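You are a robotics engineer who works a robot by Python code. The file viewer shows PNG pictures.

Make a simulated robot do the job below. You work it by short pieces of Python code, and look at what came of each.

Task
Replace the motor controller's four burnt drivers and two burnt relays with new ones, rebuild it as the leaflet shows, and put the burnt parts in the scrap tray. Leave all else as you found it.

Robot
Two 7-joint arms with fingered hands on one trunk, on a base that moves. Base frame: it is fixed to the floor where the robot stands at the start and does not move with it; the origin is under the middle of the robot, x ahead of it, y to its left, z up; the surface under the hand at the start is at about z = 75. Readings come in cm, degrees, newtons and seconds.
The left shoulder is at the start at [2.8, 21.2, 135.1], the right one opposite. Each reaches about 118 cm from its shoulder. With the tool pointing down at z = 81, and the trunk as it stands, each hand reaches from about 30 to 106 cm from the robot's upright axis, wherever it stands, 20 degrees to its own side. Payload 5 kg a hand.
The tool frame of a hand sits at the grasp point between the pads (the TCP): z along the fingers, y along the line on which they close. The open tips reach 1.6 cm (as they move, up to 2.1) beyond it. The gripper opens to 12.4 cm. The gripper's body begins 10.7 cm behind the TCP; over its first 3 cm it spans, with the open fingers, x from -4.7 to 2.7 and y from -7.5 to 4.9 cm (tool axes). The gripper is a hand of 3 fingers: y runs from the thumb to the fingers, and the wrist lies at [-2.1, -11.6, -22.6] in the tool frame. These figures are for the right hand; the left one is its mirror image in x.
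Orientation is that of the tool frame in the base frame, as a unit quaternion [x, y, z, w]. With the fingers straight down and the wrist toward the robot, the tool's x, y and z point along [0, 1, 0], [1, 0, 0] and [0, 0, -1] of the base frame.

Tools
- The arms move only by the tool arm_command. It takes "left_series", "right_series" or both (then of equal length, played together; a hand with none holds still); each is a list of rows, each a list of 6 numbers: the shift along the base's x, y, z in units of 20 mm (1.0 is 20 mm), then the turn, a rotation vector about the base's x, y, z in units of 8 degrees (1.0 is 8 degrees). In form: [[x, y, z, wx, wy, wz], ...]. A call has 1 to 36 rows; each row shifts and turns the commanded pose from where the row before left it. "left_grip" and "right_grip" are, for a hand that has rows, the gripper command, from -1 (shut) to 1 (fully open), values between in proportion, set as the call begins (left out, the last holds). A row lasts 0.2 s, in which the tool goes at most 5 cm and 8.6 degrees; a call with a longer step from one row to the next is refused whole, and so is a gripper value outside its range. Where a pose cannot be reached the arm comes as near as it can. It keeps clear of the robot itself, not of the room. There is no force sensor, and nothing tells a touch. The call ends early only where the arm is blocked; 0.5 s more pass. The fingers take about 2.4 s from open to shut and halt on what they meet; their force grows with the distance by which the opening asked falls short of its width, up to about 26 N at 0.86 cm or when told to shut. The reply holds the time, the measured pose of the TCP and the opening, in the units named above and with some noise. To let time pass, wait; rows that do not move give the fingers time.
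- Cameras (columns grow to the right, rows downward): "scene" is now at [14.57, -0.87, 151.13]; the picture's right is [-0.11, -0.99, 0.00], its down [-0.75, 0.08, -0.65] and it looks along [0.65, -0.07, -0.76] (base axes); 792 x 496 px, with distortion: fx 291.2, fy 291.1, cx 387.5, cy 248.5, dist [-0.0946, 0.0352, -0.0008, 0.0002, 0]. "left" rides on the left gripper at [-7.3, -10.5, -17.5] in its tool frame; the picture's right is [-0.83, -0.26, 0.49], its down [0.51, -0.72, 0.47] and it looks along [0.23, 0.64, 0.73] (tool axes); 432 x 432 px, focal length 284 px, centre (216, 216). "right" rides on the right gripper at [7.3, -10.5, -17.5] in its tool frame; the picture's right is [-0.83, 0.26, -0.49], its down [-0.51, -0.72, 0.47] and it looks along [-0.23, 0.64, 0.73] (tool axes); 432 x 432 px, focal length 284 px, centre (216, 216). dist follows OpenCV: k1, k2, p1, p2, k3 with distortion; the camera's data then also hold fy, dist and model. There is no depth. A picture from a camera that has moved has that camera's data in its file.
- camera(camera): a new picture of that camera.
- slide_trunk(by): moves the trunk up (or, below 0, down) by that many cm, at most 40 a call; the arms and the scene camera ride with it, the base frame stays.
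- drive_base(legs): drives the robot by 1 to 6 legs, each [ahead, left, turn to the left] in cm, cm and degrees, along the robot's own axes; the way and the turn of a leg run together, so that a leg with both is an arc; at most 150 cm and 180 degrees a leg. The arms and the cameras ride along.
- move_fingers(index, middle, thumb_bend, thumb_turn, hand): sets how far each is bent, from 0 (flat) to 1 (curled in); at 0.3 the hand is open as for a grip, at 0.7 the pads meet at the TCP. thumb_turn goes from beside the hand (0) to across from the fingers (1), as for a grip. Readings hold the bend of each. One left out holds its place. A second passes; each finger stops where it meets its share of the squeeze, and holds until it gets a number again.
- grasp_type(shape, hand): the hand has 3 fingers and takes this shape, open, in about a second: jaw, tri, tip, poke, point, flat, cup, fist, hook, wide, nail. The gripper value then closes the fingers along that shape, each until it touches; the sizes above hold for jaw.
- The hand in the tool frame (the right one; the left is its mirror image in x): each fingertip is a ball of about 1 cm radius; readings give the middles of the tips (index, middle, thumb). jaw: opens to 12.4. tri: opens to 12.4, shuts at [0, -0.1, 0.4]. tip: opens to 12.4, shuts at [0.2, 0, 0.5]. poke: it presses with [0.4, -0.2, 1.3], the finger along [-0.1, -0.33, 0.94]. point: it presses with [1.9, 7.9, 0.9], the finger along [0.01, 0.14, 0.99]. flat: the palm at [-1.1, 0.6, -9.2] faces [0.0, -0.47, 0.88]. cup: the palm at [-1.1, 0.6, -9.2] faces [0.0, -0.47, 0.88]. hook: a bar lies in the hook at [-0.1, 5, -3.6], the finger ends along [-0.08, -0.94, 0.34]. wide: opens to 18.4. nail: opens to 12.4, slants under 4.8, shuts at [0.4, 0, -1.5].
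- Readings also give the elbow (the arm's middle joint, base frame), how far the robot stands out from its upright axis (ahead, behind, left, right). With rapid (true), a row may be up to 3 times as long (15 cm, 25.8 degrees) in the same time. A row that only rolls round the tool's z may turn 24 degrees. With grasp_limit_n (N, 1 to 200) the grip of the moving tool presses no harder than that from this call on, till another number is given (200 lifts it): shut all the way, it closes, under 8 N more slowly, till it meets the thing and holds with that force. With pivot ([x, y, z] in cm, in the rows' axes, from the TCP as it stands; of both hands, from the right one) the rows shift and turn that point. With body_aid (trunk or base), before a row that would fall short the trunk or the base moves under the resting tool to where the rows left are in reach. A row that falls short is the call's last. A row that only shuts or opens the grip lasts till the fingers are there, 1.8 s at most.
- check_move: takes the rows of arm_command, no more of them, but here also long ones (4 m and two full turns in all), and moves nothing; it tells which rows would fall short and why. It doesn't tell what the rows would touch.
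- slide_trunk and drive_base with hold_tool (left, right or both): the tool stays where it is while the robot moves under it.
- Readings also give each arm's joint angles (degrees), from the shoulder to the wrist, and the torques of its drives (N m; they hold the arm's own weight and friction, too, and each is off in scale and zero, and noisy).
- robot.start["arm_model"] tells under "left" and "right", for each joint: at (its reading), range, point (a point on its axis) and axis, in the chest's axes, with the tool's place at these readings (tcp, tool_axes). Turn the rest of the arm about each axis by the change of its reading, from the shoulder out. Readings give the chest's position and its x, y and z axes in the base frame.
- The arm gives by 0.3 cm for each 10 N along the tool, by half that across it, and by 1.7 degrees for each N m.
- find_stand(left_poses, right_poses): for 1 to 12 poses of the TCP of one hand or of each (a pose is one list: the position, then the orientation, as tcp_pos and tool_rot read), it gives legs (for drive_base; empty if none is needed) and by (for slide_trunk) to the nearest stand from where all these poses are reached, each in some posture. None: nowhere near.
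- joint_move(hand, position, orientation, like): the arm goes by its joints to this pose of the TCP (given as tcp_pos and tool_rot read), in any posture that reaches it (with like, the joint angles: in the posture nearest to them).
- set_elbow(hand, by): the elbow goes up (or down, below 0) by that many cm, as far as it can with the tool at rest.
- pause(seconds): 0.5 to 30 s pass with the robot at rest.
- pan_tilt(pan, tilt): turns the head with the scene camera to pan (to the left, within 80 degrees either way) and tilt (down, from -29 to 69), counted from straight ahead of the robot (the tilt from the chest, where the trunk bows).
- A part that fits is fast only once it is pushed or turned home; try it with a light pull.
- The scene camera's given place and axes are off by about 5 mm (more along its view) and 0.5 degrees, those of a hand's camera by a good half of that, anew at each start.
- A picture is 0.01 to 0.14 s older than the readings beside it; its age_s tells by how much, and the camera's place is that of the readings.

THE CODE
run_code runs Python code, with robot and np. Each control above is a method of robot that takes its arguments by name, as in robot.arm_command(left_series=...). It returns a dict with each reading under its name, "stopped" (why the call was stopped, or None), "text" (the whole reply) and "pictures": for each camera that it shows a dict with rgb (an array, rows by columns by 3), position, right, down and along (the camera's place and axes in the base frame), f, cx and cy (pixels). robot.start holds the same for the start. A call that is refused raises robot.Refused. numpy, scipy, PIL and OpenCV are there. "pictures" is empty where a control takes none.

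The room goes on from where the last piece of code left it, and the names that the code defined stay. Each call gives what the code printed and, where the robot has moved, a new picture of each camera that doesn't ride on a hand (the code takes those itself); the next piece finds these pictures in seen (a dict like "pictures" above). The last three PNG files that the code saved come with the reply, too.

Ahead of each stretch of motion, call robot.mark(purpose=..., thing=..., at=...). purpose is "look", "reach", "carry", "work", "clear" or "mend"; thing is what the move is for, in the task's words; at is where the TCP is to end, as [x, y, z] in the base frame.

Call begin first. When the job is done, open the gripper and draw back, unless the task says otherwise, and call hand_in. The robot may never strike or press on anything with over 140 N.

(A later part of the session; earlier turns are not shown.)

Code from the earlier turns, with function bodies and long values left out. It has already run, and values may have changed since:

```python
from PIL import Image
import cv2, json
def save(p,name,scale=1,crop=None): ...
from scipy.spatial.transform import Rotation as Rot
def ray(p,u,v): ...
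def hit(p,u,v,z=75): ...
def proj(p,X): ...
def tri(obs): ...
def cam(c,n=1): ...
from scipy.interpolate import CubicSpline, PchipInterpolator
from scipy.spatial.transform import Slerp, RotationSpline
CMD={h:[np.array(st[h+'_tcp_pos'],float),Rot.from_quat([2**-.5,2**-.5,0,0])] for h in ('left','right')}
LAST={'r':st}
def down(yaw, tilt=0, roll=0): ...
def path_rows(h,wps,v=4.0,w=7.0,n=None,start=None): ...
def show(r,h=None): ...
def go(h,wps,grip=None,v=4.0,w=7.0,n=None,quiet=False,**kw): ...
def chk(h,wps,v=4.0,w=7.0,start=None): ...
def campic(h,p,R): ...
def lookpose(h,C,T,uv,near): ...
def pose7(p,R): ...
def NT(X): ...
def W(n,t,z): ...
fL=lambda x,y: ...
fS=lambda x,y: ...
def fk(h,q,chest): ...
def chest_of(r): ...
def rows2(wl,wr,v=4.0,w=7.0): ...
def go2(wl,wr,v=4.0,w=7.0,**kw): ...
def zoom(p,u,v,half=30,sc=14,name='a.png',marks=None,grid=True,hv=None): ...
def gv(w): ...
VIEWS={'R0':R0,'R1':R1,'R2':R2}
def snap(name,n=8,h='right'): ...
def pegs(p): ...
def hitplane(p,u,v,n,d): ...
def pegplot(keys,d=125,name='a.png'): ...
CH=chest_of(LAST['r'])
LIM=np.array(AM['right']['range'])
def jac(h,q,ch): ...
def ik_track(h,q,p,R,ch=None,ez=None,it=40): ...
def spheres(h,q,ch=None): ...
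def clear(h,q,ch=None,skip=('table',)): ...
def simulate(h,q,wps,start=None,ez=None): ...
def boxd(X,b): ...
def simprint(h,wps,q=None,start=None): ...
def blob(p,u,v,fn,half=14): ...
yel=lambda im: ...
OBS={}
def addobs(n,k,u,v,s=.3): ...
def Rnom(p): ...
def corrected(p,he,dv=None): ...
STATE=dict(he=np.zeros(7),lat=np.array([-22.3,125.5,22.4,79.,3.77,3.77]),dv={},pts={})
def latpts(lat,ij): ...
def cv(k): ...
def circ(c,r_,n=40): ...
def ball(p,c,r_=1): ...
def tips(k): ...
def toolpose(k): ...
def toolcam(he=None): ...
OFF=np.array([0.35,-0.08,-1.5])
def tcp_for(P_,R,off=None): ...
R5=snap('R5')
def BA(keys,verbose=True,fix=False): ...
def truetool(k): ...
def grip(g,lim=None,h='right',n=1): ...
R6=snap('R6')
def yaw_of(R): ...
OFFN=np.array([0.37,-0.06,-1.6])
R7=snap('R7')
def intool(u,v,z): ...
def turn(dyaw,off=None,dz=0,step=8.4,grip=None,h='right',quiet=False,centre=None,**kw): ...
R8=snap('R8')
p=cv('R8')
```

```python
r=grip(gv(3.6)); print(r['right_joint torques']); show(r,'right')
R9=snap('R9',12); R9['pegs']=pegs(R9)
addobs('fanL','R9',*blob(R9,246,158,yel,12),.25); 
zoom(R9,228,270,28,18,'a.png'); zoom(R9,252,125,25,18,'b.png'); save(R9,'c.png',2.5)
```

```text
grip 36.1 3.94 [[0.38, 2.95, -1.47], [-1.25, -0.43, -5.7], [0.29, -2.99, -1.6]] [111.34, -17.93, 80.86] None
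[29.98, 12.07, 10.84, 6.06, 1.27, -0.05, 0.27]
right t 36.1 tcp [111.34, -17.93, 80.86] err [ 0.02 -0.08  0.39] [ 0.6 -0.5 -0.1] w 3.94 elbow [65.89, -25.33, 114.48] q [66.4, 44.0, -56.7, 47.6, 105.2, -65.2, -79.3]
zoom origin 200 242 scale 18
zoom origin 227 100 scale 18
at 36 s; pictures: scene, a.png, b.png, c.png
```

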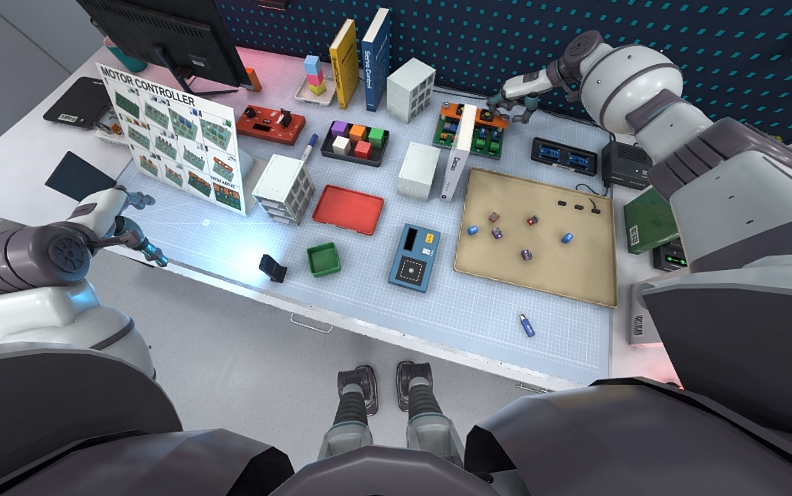

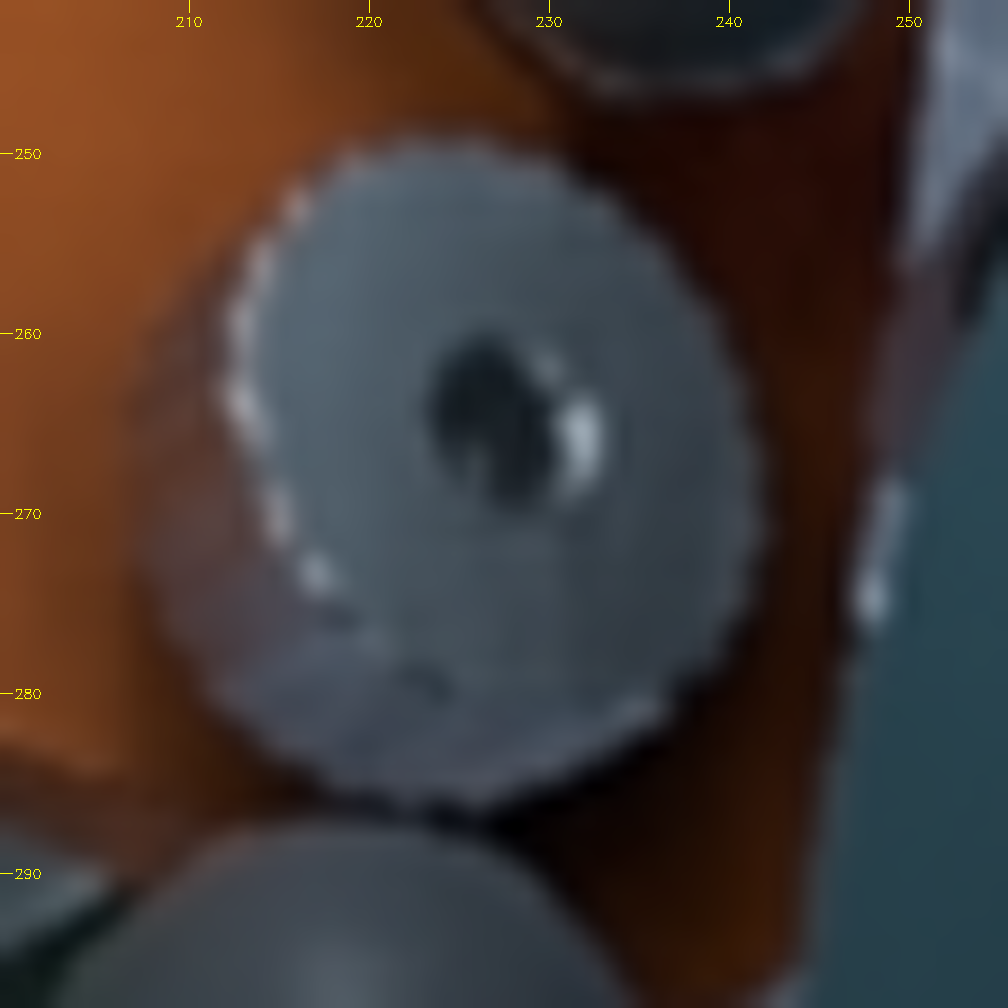

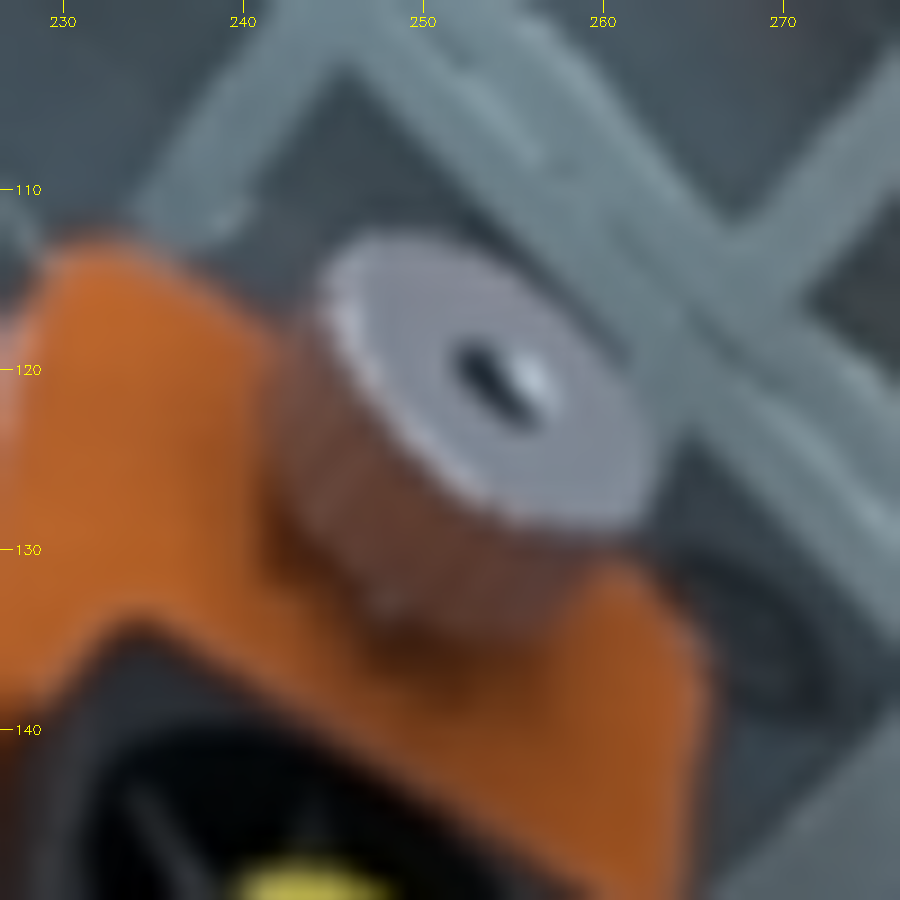

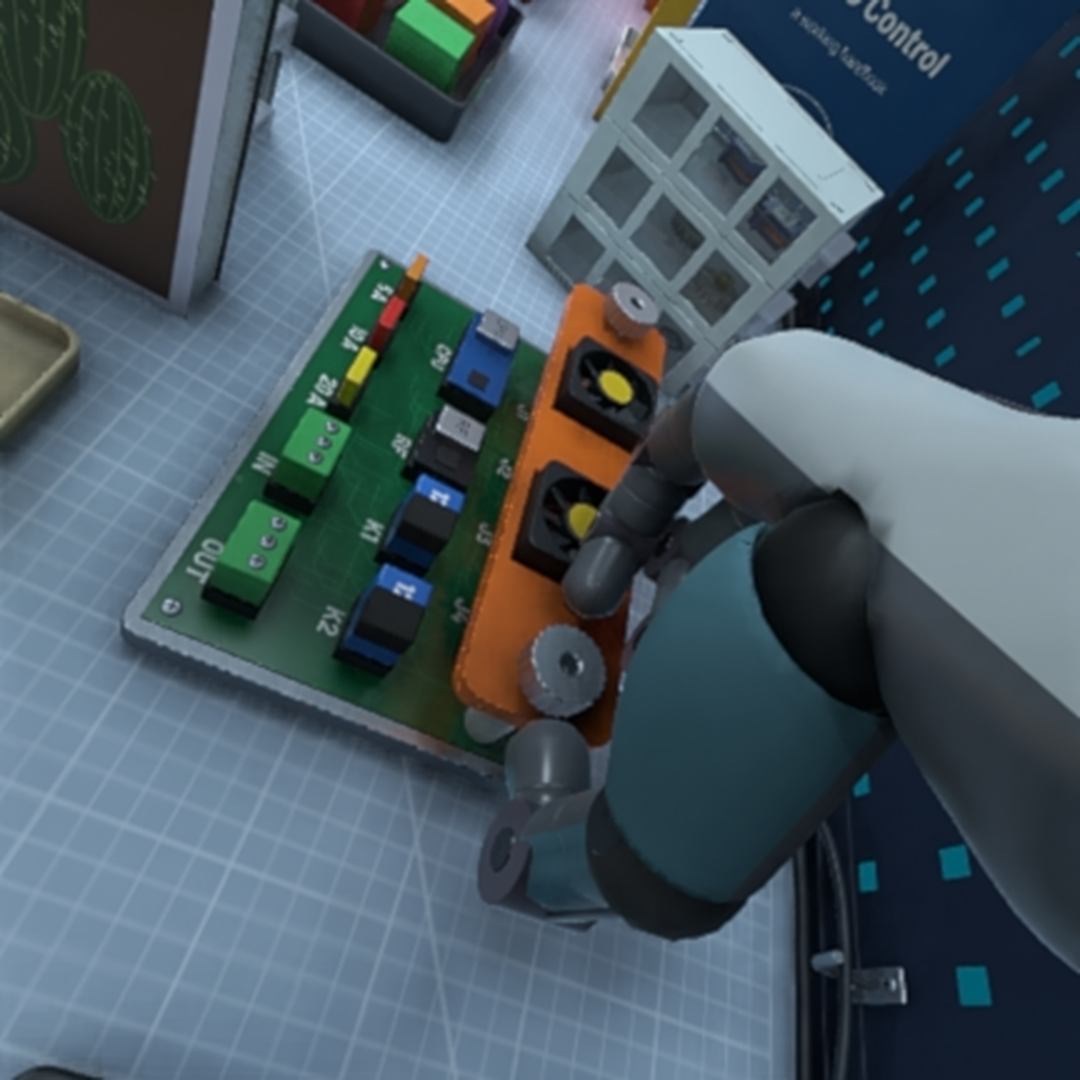

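```python
addobs('nutL','R9',253.7,120.8,.3)
lum=lambda im:im.min(-1)-np.percentile(im.min(-1),30)
for k,u,v,hf in [('R9',68,242,7),('R3',154.5,366.5,6),('R2',179,249,3),('R8',67.5,248.5,7)]:
    c=blob(VIEWS[k],u,v,lum,hf); print(k,np.round(c,1)); addobs('scrFR',k,*c,.5)
OBS['fanR'].pop('R5'); OBS['fanR'].pop('R6')
BA(['R0','R1','R2','R3','R4','R5','R6','R7','R9'])
def on_axis(p,u,v,xy):
    o,d=ray(p,u,v); s=((np.array(xy)-o[:2])@d[:2])/(d[:2]@d[:2]); X=o+s*d; return X
print(on_axis(cv('R9'),227.3,265.7,STATE['pts']['nutR'][:2]))
p=cv('R9'); N=STATE['pts']['nutR']; zoom(p,228,270,28,18,'a.png',marks=[proj(p,circ(N,1.2)),proj(p,circ(N-[0,0,1.2],1.2)),proj(p,circ(N,.33))]);
```

```text
R9 [ 67.6 241.9]
R3 [154.7 366.7]
R2 [178.3 249.4]
R8 [ 60.5 242.2]
he [-0.095 -0.158  0.06  -0.162 -0.284  0.16   0.001] sd [0.052 0.067 0.121 0.107 0.103 0.134 0.001]
lat [-22.249 126.157  22.196  77.824   3.822   3.837] od [-0.01  0.11 -0.04]
R0 [ 0.09  0.08 -0.08  0.02  0.06 -0.08] 
R1 [-0.16  0.08  0.08 -0.01 -0.09  0.  ] 
R2 [ 0.01 -0.12  0.01 -0.    0.04  0.06] 
R3 [-0.1   0.02 -0.03  0.1   0.1   0.19]  true-read [-0.01 -0.06 -0.15] [ 0.07  0.18 -0.01] true-cmd [ 0.11 -0.    0.03] [0.24 0.56 0.08]
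R4 [ 0.04 -0.01 -0.06  0.01  0.06 -0.01]  true-read [-0.06  0.1   0.09] [ 0.07  0.1  -0.19] true-cmd [0.14 0.11 0.13] [0.41 0.06 0.05]
R5 [-0.06 -0.02  0.15 -0.05  0.   -0.06]  true-read [ 0.14 -0.    0.07] [ 0.08 -0.   -0.1 ] true-cmd [0.11 0.03 0.22] [0.32 0.09 0.03]
R6 [ 0.12  0.06 -0.03  0.01 -0.09 -0.01]  true-read [-0.06  0.07  0.12] [-0.02 -0.1  -0.06] true-cmd [0.13 0.08 0.36] [ 0.67 -0.16  0.07]
R7 [ 0.03 -0.04  0.01 -0.09  0.03 -0.14]  true-read [0.06 0.09 0.05] [-0.03  0.18 -0.32] true-cmd [0.16 0.29 0.23] [-0.23  0.08 -0.52]
R9 [-0.03  0.09 -0.03  0.03  0.02 -0.06]  true-read [ 0.01 -0.06 -0.02] [0.01 0.16 0.03] true-cmd [ 0.03 -0.13  0.37] [ 0.61 -0.33 -0.04]
{'pri': 0.57, 'tips': 0.26, 'pegR0': 0.18, 'pegR1': 0.16, 'pegR2': 0.43, 'pegR3': 0.71, 'pegR4': 0.27, 'pegR5': 0.2, 'pegR6': 0.23, 'pegR7': 0.18, 'pegR9': 0.59, 'fanL': 0.35, 'fanR': 0.68, 'nutR': 0.65, 'nutL': 1.13, 'scrFR': 0.91}
fanL [115.65  -5.27  81.74] [0.07 0.07 0.11]
fanR [113.05 -12.35  81.67] [0.06 0.06 0.11]
nutR [111.12 -17.61  82.17] [0.05 0.06 0.11]
nutL [117.59  -0.01  82.18] [0.09 0.09 0.12]
scrFR [101.05 -14.39  76.38] [0.06 0.07 0.14]
[111.1387423  -17.6420334   82.12494263]
zoom origin 200 242 scale 18
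at 36 s; pictures: a.png
```

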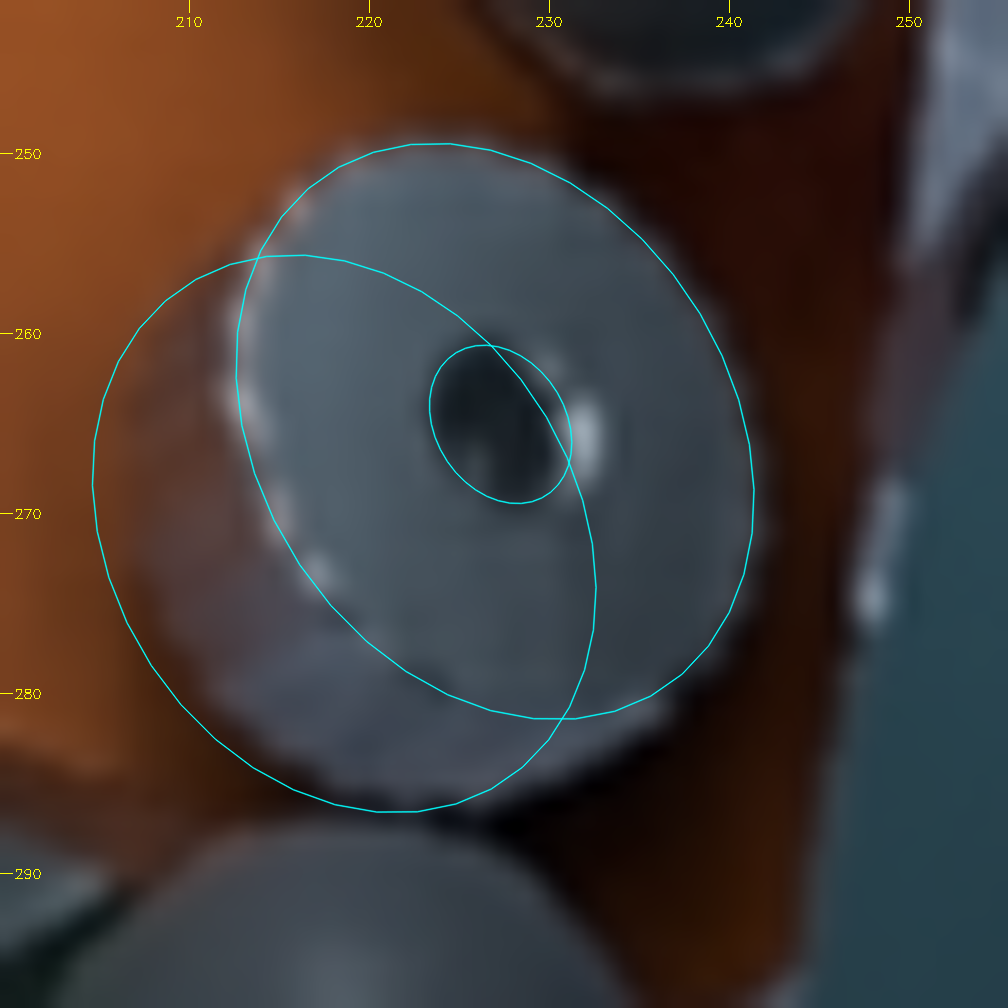

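```python
def wrench(r1,r0,h='right'):
    p,R,pts,J=jac(h,r1[h+'_joint angles'],chest_of(r1)); J=J.copy(); J[:3]/=100
    d=np.array(r1[h+'_joint torques'])-np.array(r0[h+'_joint torques']); w=1/np.array([1.5,1.5,1.2,1,.25,.2,.05])
    Wn=np.linalg.lstsq(J.T*w[:,None],d*w,rcond=None)[0]; cov=np.linalg.inv((J.T*w[:,None]).T@(J.T*w[:,None]))
    return Wn.round(2),np.sqrt(np.diag(cov)).round(2)
print(wrench(R8['r'],R9['r'])); print(wrench(R6['r'],R5['r']))
p,R,pts,J=jac('right',R8['r']['right_joint angles'],CH); print((J.T*[.01,.01,.01,1,1,1]).round(2))
# board frame
NR=STATE['pts']['nutR'].copy(); NL=STATE['pts']['nutL'].copy()
bu=(NR-NL)*[1,1,0]; print('span',np.linalg.norm(bu)); bu/=np.linalg.norm(bu); bv=np.array([-bu[1],bu[0],0]); BO=(NR+NL)/2*[1,1,0]; print(bu,bv,np.degrees(np.arctan2(bv[1],bv[0])))
def B(u,v,z): return BO+u*bu+v*bv+np.array([0,0,z])
def UV(X): X=np.array(X); return np.array([(X-BO)@bu,(X-BO)@bv,X[2]])
def ortho(k,z,u0=-13,u1=13,v0=-12,v1=5,s=45,p=None,grid=True):
    p=p or cv(k); us=np.arange(u0,u1,1/s); vs=np.arange(v1,v0,-1/s); U,V=np.meshgrid(us,vs)
    X=BO+U[...,None]*bu+V[...,None]*bv+np.array([0,0,z]); uv=proj(p,X.reshape(-1,3)).reshape(U.shape+(2,)).astype(np.float32)
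    im=cv2.remap(p['rgb'],uv[...,0],uv[...,1],cv2.INTER_CUBIC)
    im=(255*(im/255.)**.7).astype(np.uint8)
    if grid:
        for a in range(int(np.ceil(u0)),int(np.ceil(u1))): x=int(round((a-u0)*s)); cv2.line(im,(x,0),(x,8),(255,255,0),1); cv2.putText(im,str(a),(x-6,22),0,.4,(255,255,0),1)
        for a in range(int(np.ceil(v0)),int(np.ceil(v1))): y=int(round((v1-a)*s)); cv2.line(im,(0,y),(8,y),(255,255,0),1); cv2.putText(im,str(a),(10,y+4),0,.4,(255,255,0),1)
    return im
ims=[ortho(k,81.0,-12,12,-4,4,60) for k in ('R3','R4','R7','R9')]
Image.fromarray(np.vstack(ims)).save('a.png')
```

```text
(array([ 4.61, -8.76,  1.73, -0.2 ,  1.16,  0.64]), array([7.47, 2.74, 3.04, 0.96, 1.6 , 0.97]))
(array([ 0.21, -0.32, -4.88, -0.08,  0.04, -0.01]), array([5.98, 1.56, 2.33, 0.53, 1.36, 0.69]))
[[ 0.54 -0.    0.76 -0.   -1.    0.  ]
 [-0.18 -0.93  0.14 -0.61  0.   -0.79]
 [ 0.28 -0.02  0.4   0.57 -0.7  -0.44]
 [ 0.06  0.48  0.2   0.2  -0.4   0.9 ]
 [ 0.03  0.21  0.12  0.97 -0.01 -0.23]
 [ 0.25 -0.05  0.01 -0.15 -0.78 -0.61]
 [-0.03  0.03  0.01  0.27  0.56 -0.78]]
span 18.747220947538363
[-0.34529624 -0.93849375 -0.        ] [ 0.93849375 -0.34529624  0.        ] -20.19988015509677
at 36 s; pictures: a.png
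```

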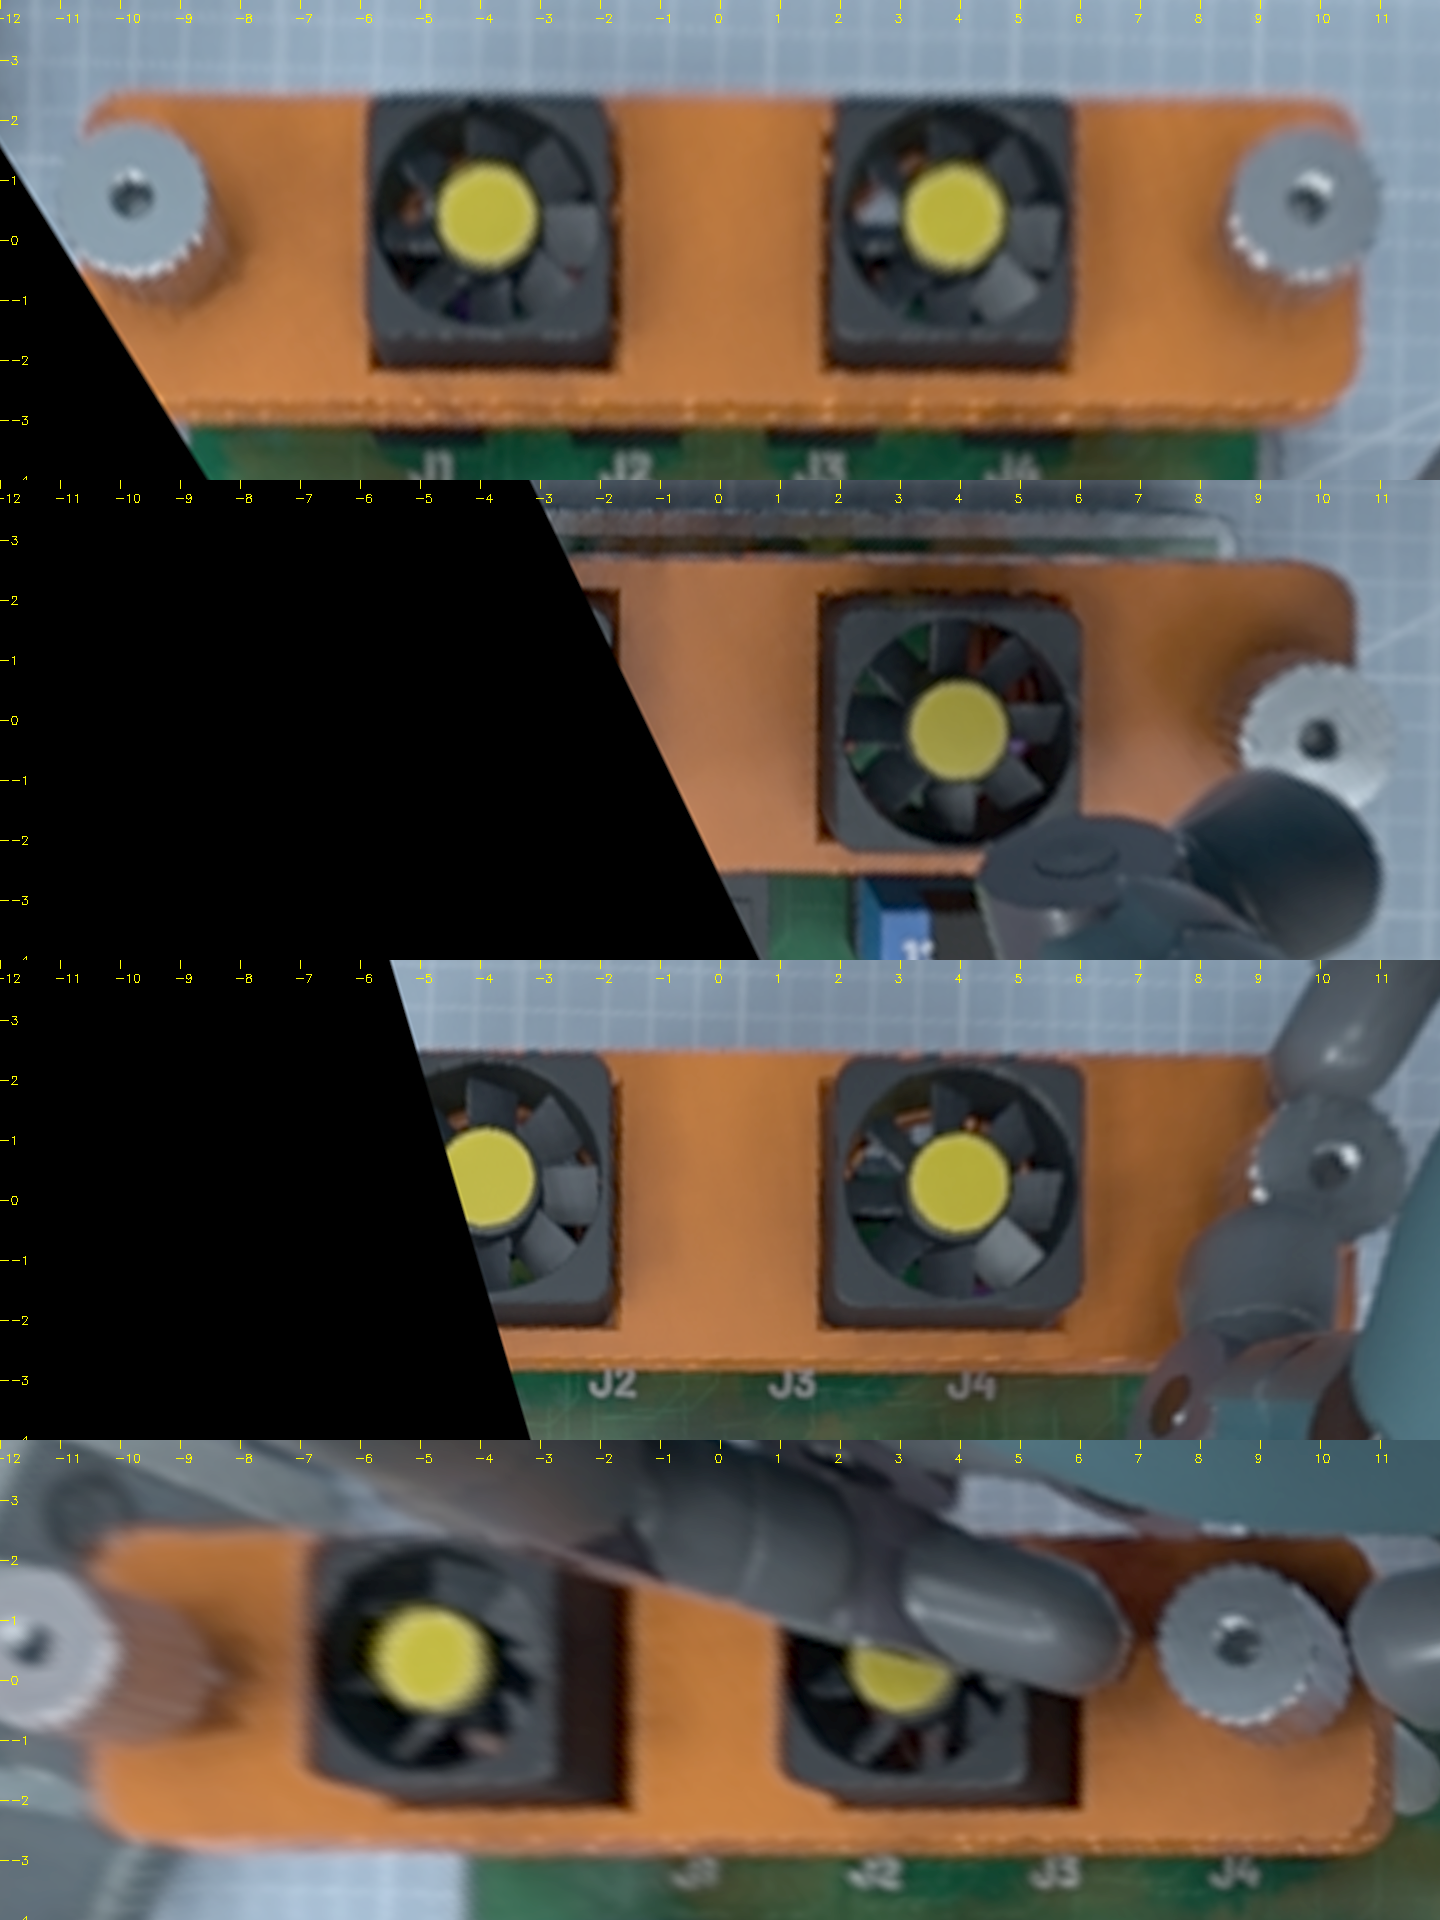

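```python
def path_c(h,wps,off,v=4.0,w=7.0,n=None,start=None,rapid=False):
    p0,r0=start or CMD[h]; off=np.array(off,float)
    ps=[np.array(p0,float)+r0.apply(off)];rs=[r0]
    for p,r in wps:
        ps.append(np.array(p,float)); rs.append(r if r is not None else rs[-1])
    vv=np.broadcast_to(v,len(wps))
    seg=[max(np.linalg.norm(ps[i+1]-ps[i])/vv[i],np.degrees((rs[i+1]*rs[i].inv()).magnitude())/w,1e-3) for i in range(len(ps)-1)]
    s=np.r_[0,np.cumsum(seg)]
    fp=PchipInterpolator(s,np.array(ps)); fr=Slerp(s,Rot.concatenate(rs))
    N=n or max(1,int(np.ceil(s[-1]+ (1.2 if s[-1]>2.5 else 0)-1e-6)))
    k=3 if rapid else 1
    while True:
        wts=np.ones(N)
        if N>=5: wts[0]=wts[-1]=.5; wts[1]=wts[-2]=.9
        elif N>=3: wts[0]=wts[-1]=.7
        t=np.r_[0,np.cumsum(wts)]/wts.sum()*s[-1]; t[-1]=s[-1]
        Rr=fr(np.clip(t,0,s[-1])); Pp=fp(t)-Rr.apply(off)
        rows=np.array([np.r_[(Pp[i+1]-Pp[i])/2,np.degrees((Rr[i+1]*Rr[i].inv()).as_rotvec())/8] for i in range(N)])
        if np.linalg.norm(rows[:,:3],axis=1).max()*2<4.95*k and np.linalg.norm(rows[:,3:],axis=1).max()*8<8.5*k: break
        N+=1
    return rows,(Pp[-1],rs[-1])
def simrows(h,rows,q=None,start=None,verbose=True):
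    q=LAST['r'][h+'_joint angles'] if q is None else q; p,R=start or CMD[h]; o=[]
    for row in rows:
        p=p+row[:3]*2; R=Rot.from_rotvec(np.radians(row[3:]*8))*R
        q,e=ik_track(h,q,p,R); o.append((q,e,clear(h,q)))
    i=int(np.argmin([a[2][0] for a in o])); m=o[i]; Q=np.array([a[0] for a in o]); marg=np.minimum(Q-LIM[:,0],LIM[:,1]-Q).min(0); e=max(a[1] for a in o)
    if verbose: print('sim rows',len(o),'min clear',m[2],'at',i,'ikerr',round(e,2),'limit margin',marg.round(),'end q',o[-1][0].round(),'elbow',NT(fk(h,o[-1][0],CH)[2][3]))
    return o[-1][0],m[2][0],marg.min(),e
def mv(wps,off=None,grip=None,v=4.0,w=7.0,n=None,h='right',quiet=False,minclear=1.5,dry=False,q=None,start=None,**kw):
    off=OFF if off is None else off
    rows,end=path_c(h,wps,off,v,w,n,start=start,rapid=w>8.6)
    qe,c_,m_,e_=simrows(h,rows,q=q,start=start,verbose=dry or not quiet)
    if dry: return qe,end
    if c_<minclear or m_<2 or e_>.3: simrows(h,rows); raise RuntimeError('path not safe')
    if w>8.6: kw['rapid']=True
    for i in range(0,len(rows),36):
        a={h+'_series':rows[i:i+36].tolist()}
        if grip is not None and i==0: a[h+'_grip']=grip
        r=robot.arm_command(**a,**kw); LAST['r']=r
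        if r['stopped']:
            print(r['text']); CMD[h]=[np.array(r[h+'_tcp_pos']),Rot.from_quat(r[h+'_tool_rot'])]; raise RuntimeError('stopped')
    CMD[h]=[end[0],end[1]]
    if not quiet: show(r,h); print('   tips',r[h+'_fingertips'][0],r[h+'_fingertips'][2],'tq',r[h+'_joint torques'])
    return r
def cen(off=None,h='right'): return CMD[h][0]+CMD[h][1].apply(OFF if off is None else off)
OFF=np.array([0.36,-0.05,-1.55])
c=NR*[1,1,0]-[.1,.08,0]
robot.mark(purpose='reach',thing='right nut of the fan bridge',at=tcp_for(c+[0,0,81.8],down(-80)).tolist())
r=mv([(c+[0,0,82.7],down(50)),(c+[0,0,82.7],down(-65)),(c+[0,0,81.8],down(-80))],grip=gv(3.4),w=15,v=.6)
R10=snap('R10');p=cv('R10');T=tips('R10');zoom(p,220,270,40,14,'a.png',marks=[ball(p,T[0]),ball(p,T[2]),proj(p,circ(NR,1.2))]);
```

```text
sim rows 12 min clear (2.7, 'book', 0) at 9 ikerr 0.0 limit margin [105.  62.  81.  50.  61.  22.  67.] end q [ 60.  39. -55.  71.  22. -93. 105.] elbow [ 68.8   4.7 109.8]
right t 39.2 tcp [110.82, -17.81, 80.49] err [ 0.15 -0.01  0.24] [ 0.6 -0.2  0.2] w 3.43 elbow [64.11, -19.2, 105.94] q [54.3, 34.7, -42.2, 71.2, 13.1, -94.7, 98.5]
   tips [0.41, 2.71, -1.53] [0.23, -2.77, -1.76] tq [32.98, 12.24, 11.81, 9.63, -0.74, -0.04, 0.4]
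zoom origin 180 230 scale 14
at 39 s; pictures: scene, a.png
```

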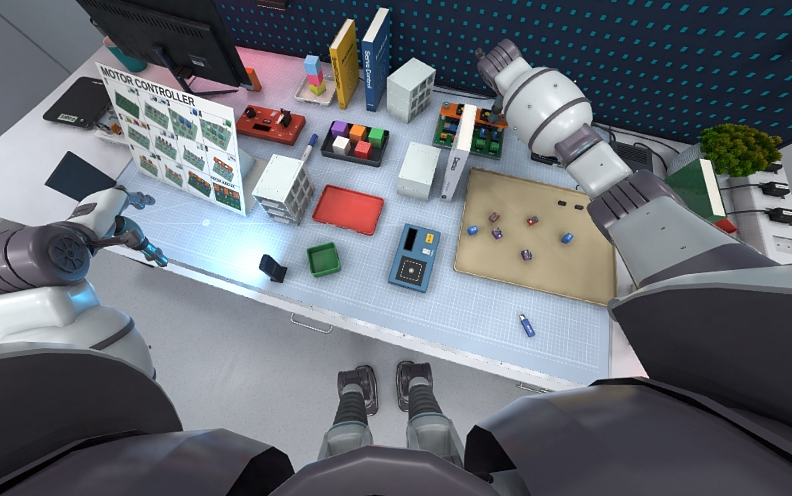

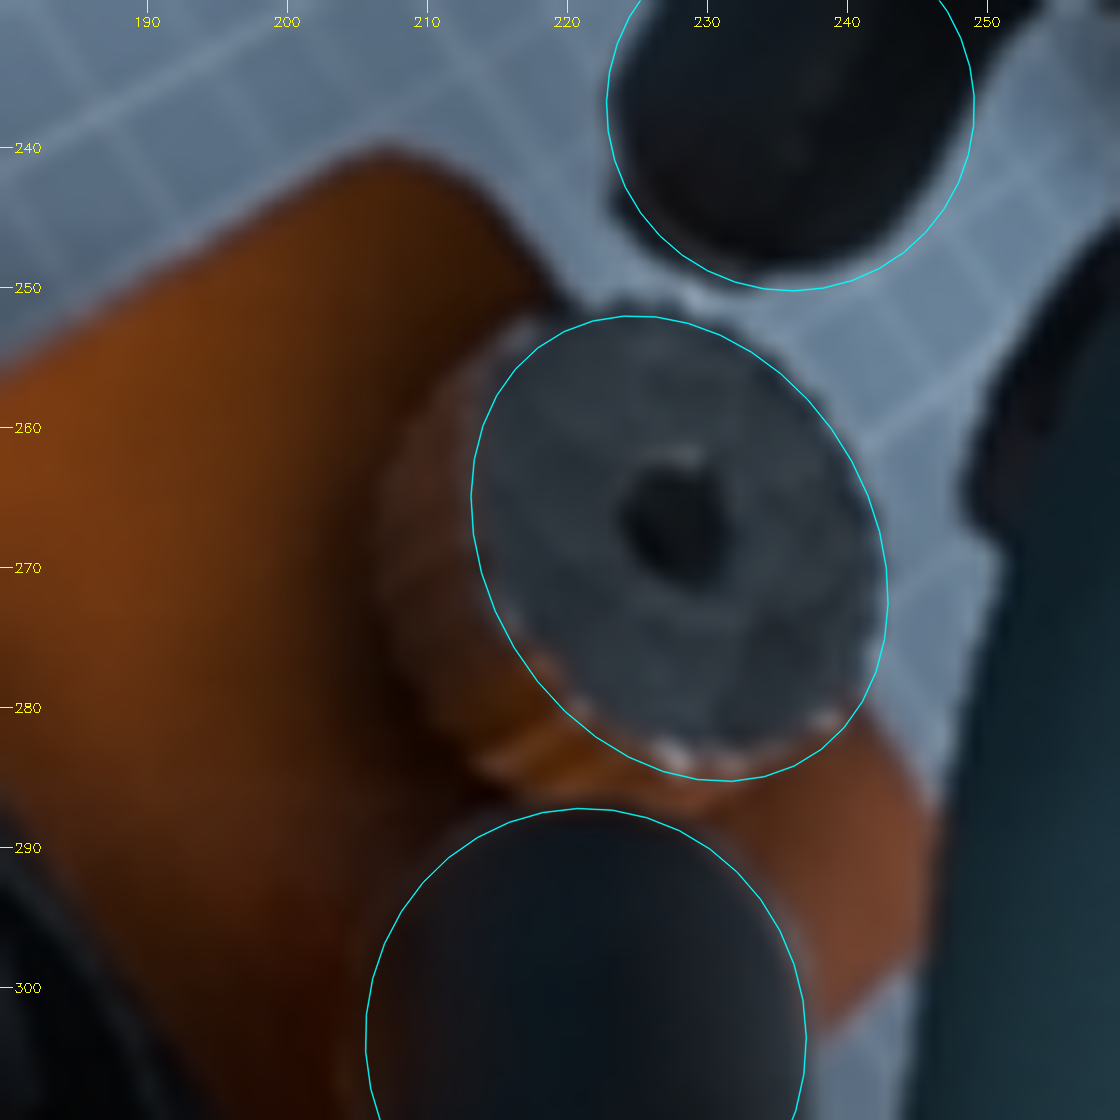

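```python
r=mv([(cen()+[0,0,-.15],None)],quiet=True)
r=grip(-1,8); print(r['right_joint torques'])
R11=snap('R11')
robot.mark(purpose='work',thing='right nut of the fan bridge',at=(CMD['right'][0]+[0,0,.6]).tolist())
r=mv([(cen()+[0,0,.6],None)],v=.3)
R12=snap('R12')
ims=[]
for k in ('R11','R12'):
    p=cv(k);T=tips(k);ims.append(zoom(p,215,270,40,11,None,marks=[ball(p,T[0]),ball(p,T[2]),proj(p,circ(NR,1.2))]))
Image.fromarray(np.hstack(ims)).save('a.png')
```

```text
grip 40.9 2.57 [[0.43, 2.45, -1.38], [-1.25, -0.43, -5.7], [0.2, -2.06, -1.61]] [110.82, -17.7, 80.22] None
[31.97, 14.24, 12.88, 8.77, -1.05, -0.3, 0.4]
sim rows 2 min clear (3.4, 'book', 0) at 0 ikerr 0.0 limit margin [116.  58. 105.  69. 151.  20.  73.] end q [ 54.  35. -42.  71.  13. -95.  98.] elbow [ 66.7   6.5 106.1]
right t 42.3 tcp [110.84, -17.74, 80.56] err [ 0.17  0.06 -0.14] [0.1 0.2 0.2] w 2.18 elbow [64.34, -19.8, 106.23] q [55.0, 34.9, -43.3, 71.3, 13.7, -95.3, 98.8]
   tips [0.43, 2.15, -1.45] [0.41, -1.91, -1.66] tq [34.08, 14.46, 14.58, 9.17, -1.16, -0.61, 0.3]
zoom origin 175 230 scale 11
zoom origin 175 230 scale 11
at 42 s; pictures: scene, a.png
```

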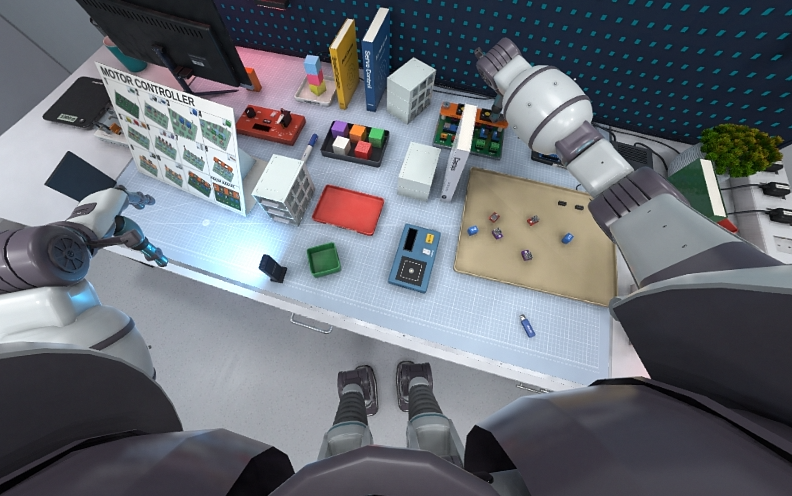

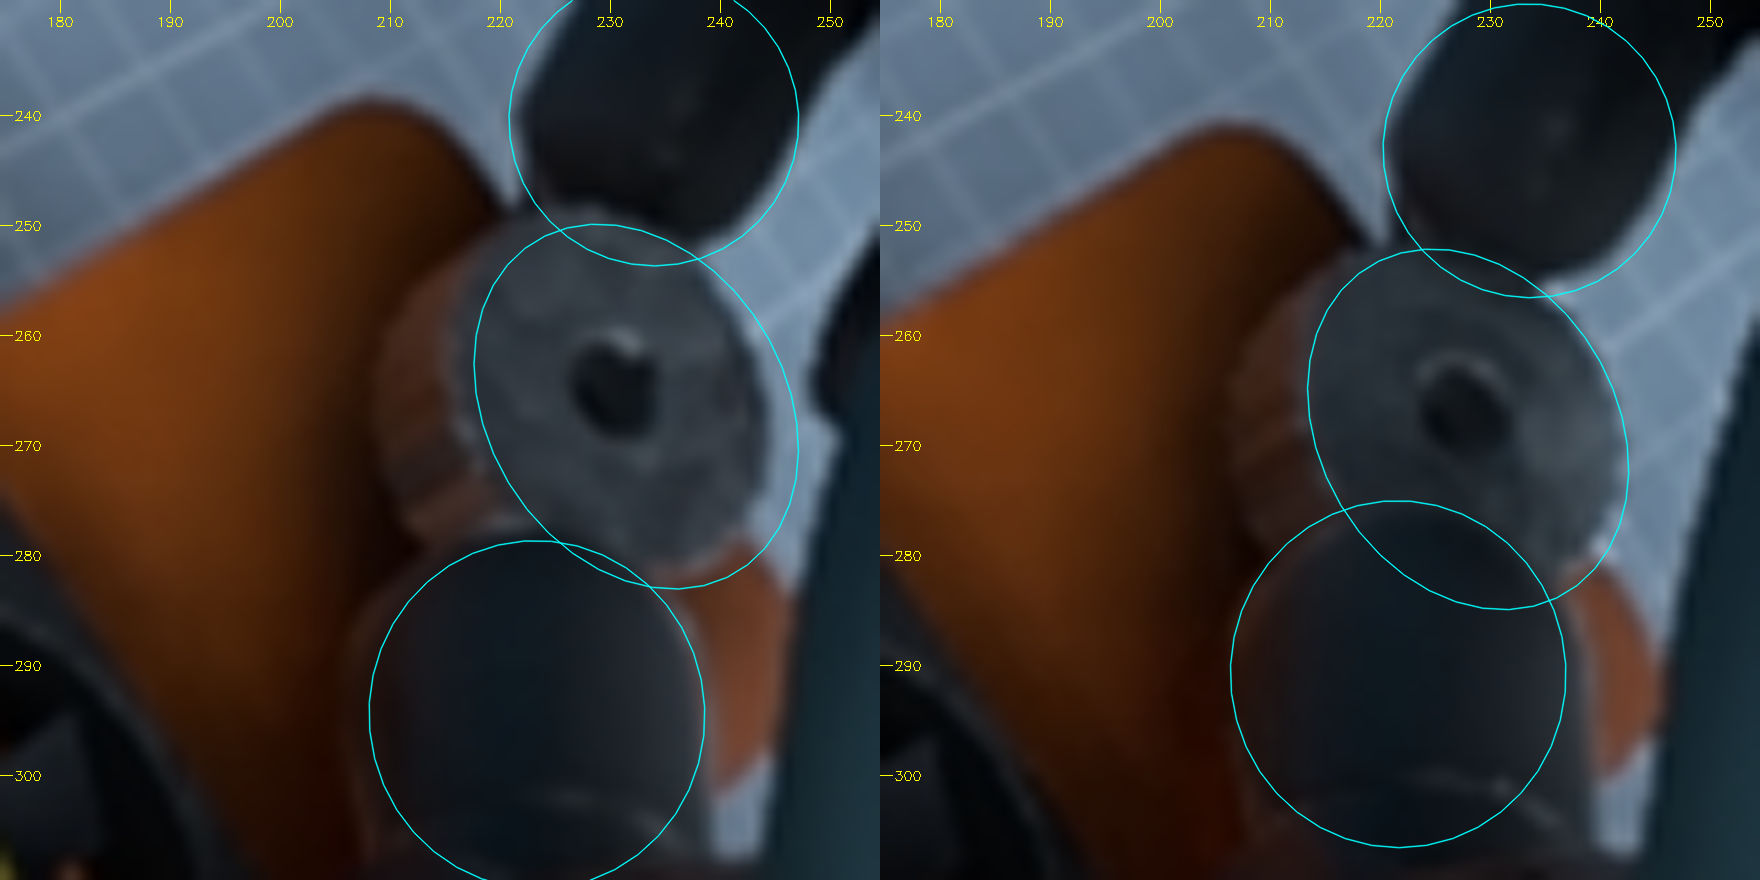

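```python
TL=3
robot.mark(purpose='work',thing='right nut of the fan bridge',at=tcp_for(c+[0,0,81.55],down(-80,TL)).tolist())
r=grip(gv(3.2))
r=mv([(c+[0,0,81.55],down(-80,TL))],v=.4)
r=grip(-1,12); print(r['right_joint torques'])
snap('R13')
r=turn(24,OFF); snap('R14',16)
r=turn(5,OFF); snap('R15',16)
r=turn(5,OFF); snap('R16',16)
ims=[]
for k in ('R13','R14','R15','R16'):
    p=dict(VIEWS[k]); p['rgb']=(255*np.clip(p['rgbf']/160,0,1)**.7).astype(np.uint8); ims.append(zoom(p,226,266,28,15,None))
Image.fromarray(np.vstack([np.hstack(ims[:2]),np.hstack(ims[2:])])).save('a.png')
```

```text
grip 43.6 3.19 [[0.46, 2.56, -1.53], [-1.32, -0.48, -5.81], [0.33, -2.62, -1.64]] [110.84, -17.75, 80.56] None
sim rows 2 min clear (2.4, 'book', 0) at 1 ikerr 0.0 limit margin [115.  57. 102.  69. 152.  20.  72.] end q [ 55.  34. -45.  71.  11. -95. 100.] elbow [ 66.8   6.7 106.1]
right t 44.6 tcp [110.74, -17.76, 80.29] err [0.05 0.12 0.29] [0.3 0.1 0.1] w 3.27 elbow [64.55, -19.17, 106.07] q [54.8, 34.5, -44.5, 71.1, 11.1, -95.4, 100.1]
   tips [0.46, 2.56, -1.53] [0.18, -2.7, -1.66] tq [30.91, 15.66, 12.94, 7.54, -1.03, -0.25, 0.37]
grip 45.7 2.38 [[0.45, 2.23, -1.44], [-1.25, -0.44, -5.62], [0.17, -2.11, -1.78]] [110.73, -17.83, 80.3] None
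[31.71, 13.03, 12.45, 7.76, -0.73, 0.01, 0.31]
right t 46.9 tcp [111.05, -17.83, 80.13] err [0.26 0.17 0.13] [0.1 0.1 0.2] w 1.89 elbow [60.91, -24.0, 107.28] q [52.2, 41.6, -47.6, 78.8, 14.6, -80.6, 85.3]
   tips [0.63, 1.65, -1.56] [0.24, -1.71, -1.8] tq [30.04, 17.59, 16.19, 7.6, -1.24, -0.44, 0.39]
right t 47.7 tcp [111.0, -17.71, 80.33] err [0.18 0.31 0.33] [ 0.1 -0.   0. ] w 1.66 elbow [60.31, -24.75, 107.43] q [51.8, 42.9, -47.8, 79.8, 15.6, -77.2, 81.9]
   tips [0.62, 1.84, -1.51] [0.24, -1.71, -1.8] tq [25.82, 20.03, 13.73, 5.4, -0.58, -1.47, 0.16]
right t 48.9 tcp [111.26, -17.46, 80.17] err [0.41 0.57 0.17] [-0.2  0.3  0. ] w 1.04 elbow [59.8, -25.45, 107.97] q [51.6, 43.8, -48.2, 80.5, 16.6, -73.9, 78.1]
   tips [0.63, 1.45, -1.54] [0.51, -1.25, -1.81] tq [24.42, 27.02, 14.21, 2.1, -1.48, -3.51, -0.06]
zoom origin 198 238 scale 15
zoom origin 198 238 scale 15
zoom origin 198 238 scale 15
zoom origin 198 238 scale 15
at 49 s; pictures: scene, a.png
```

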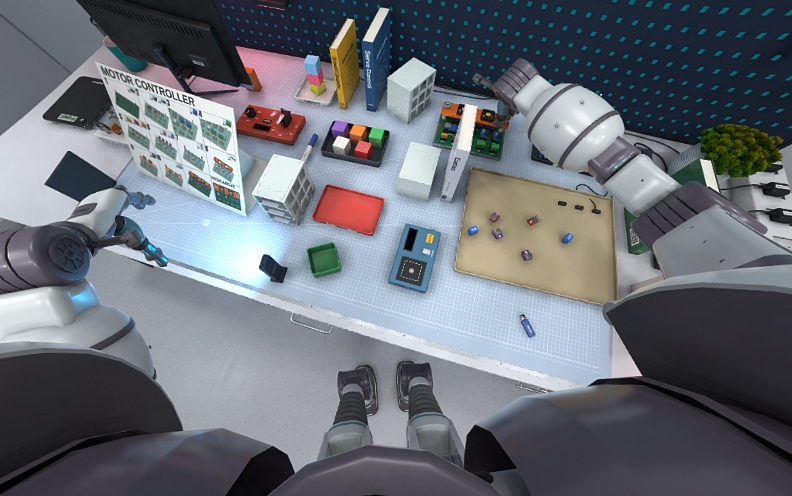

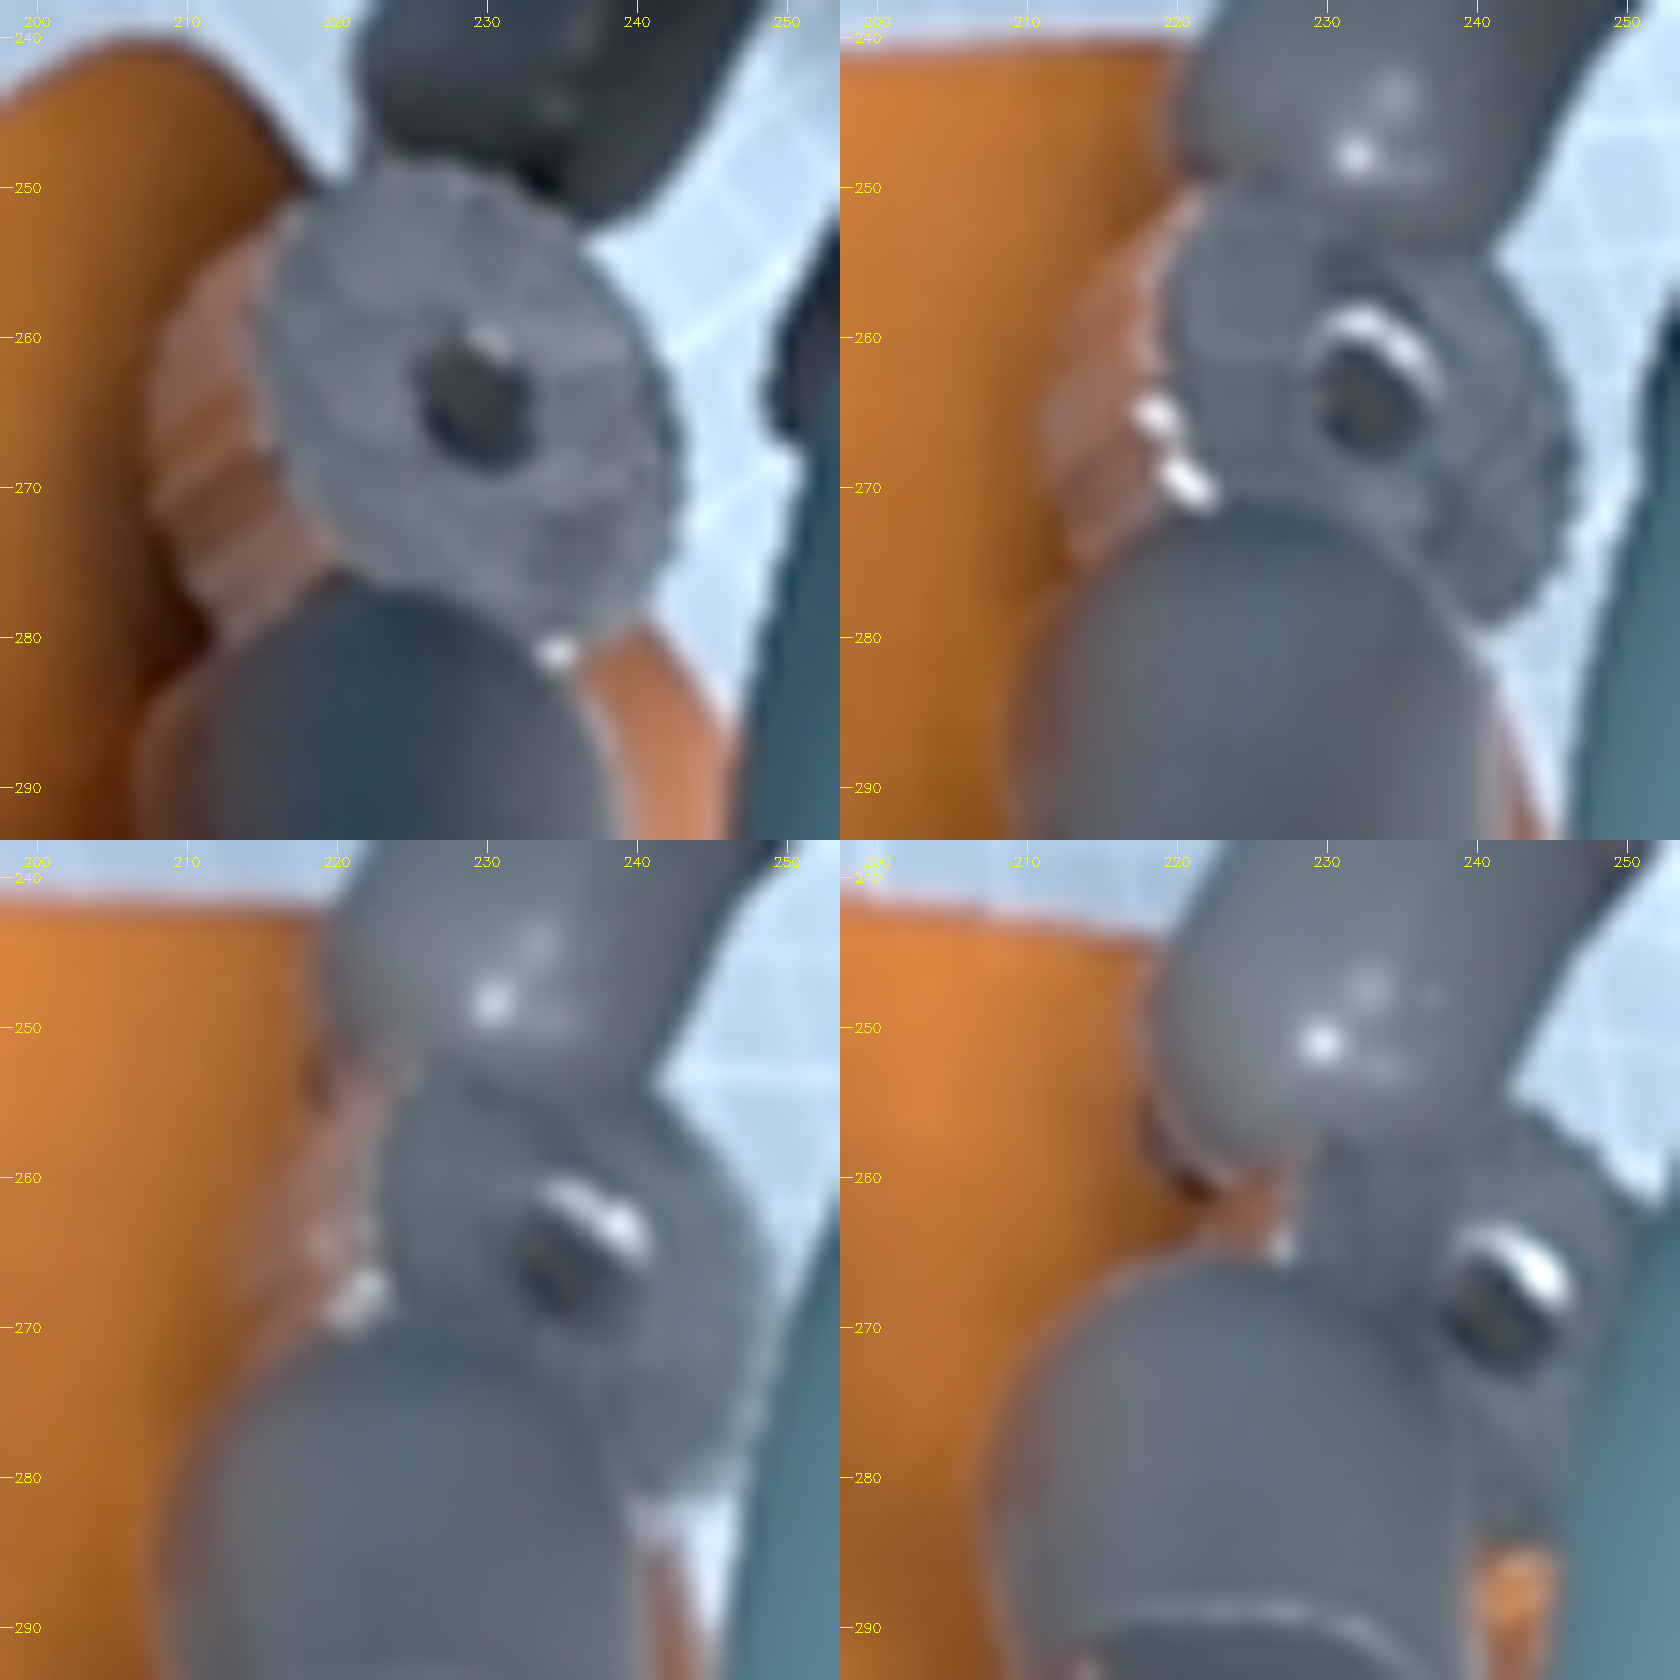

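```python
robot.mark(purpose='mend',thing='right nut of the fan bridge',at=(CMD['right'][0]+[0,0,3.5]).tolist())
r=grip(gv(4.0)); show(r,'right')
R17=snap('R17',16); R17['pegs']=pegs(R17)
p=cv('R17'); save(R17,'a.png',2.5)
q=dict(p); q['rgb']=(255*np.clip(R17['rgbf']/200,0,1)**.7).astype(np.uint8)
zoom(q,195,270,70,9,'b.png',marks=[proj(p,STATE['pts'][n]) for n in ('nutR','fanR','fanL')],hv=50);
```

```text
grip 50.4 3.96 [[0.44, 3.04, -1.33], [-1.14, -0.5, -5.67], [0.3, -3.06, -1.65]] [110.89, -17.85, 80.23] None
right t 50.4 tcp [110.89, -17.85, 80.23] err [0.04 0.18 0.23] [0.1 0.4 0.2] w 3.96 elbow [59.85, -25.55, 107.97] q [51.4, 44.3, -48.0, 80.7, 17.2, -73.8, 77.8]
zoom origin 125 220 scale 9
at 50 s; pictures: scene, a.png, b.png
```

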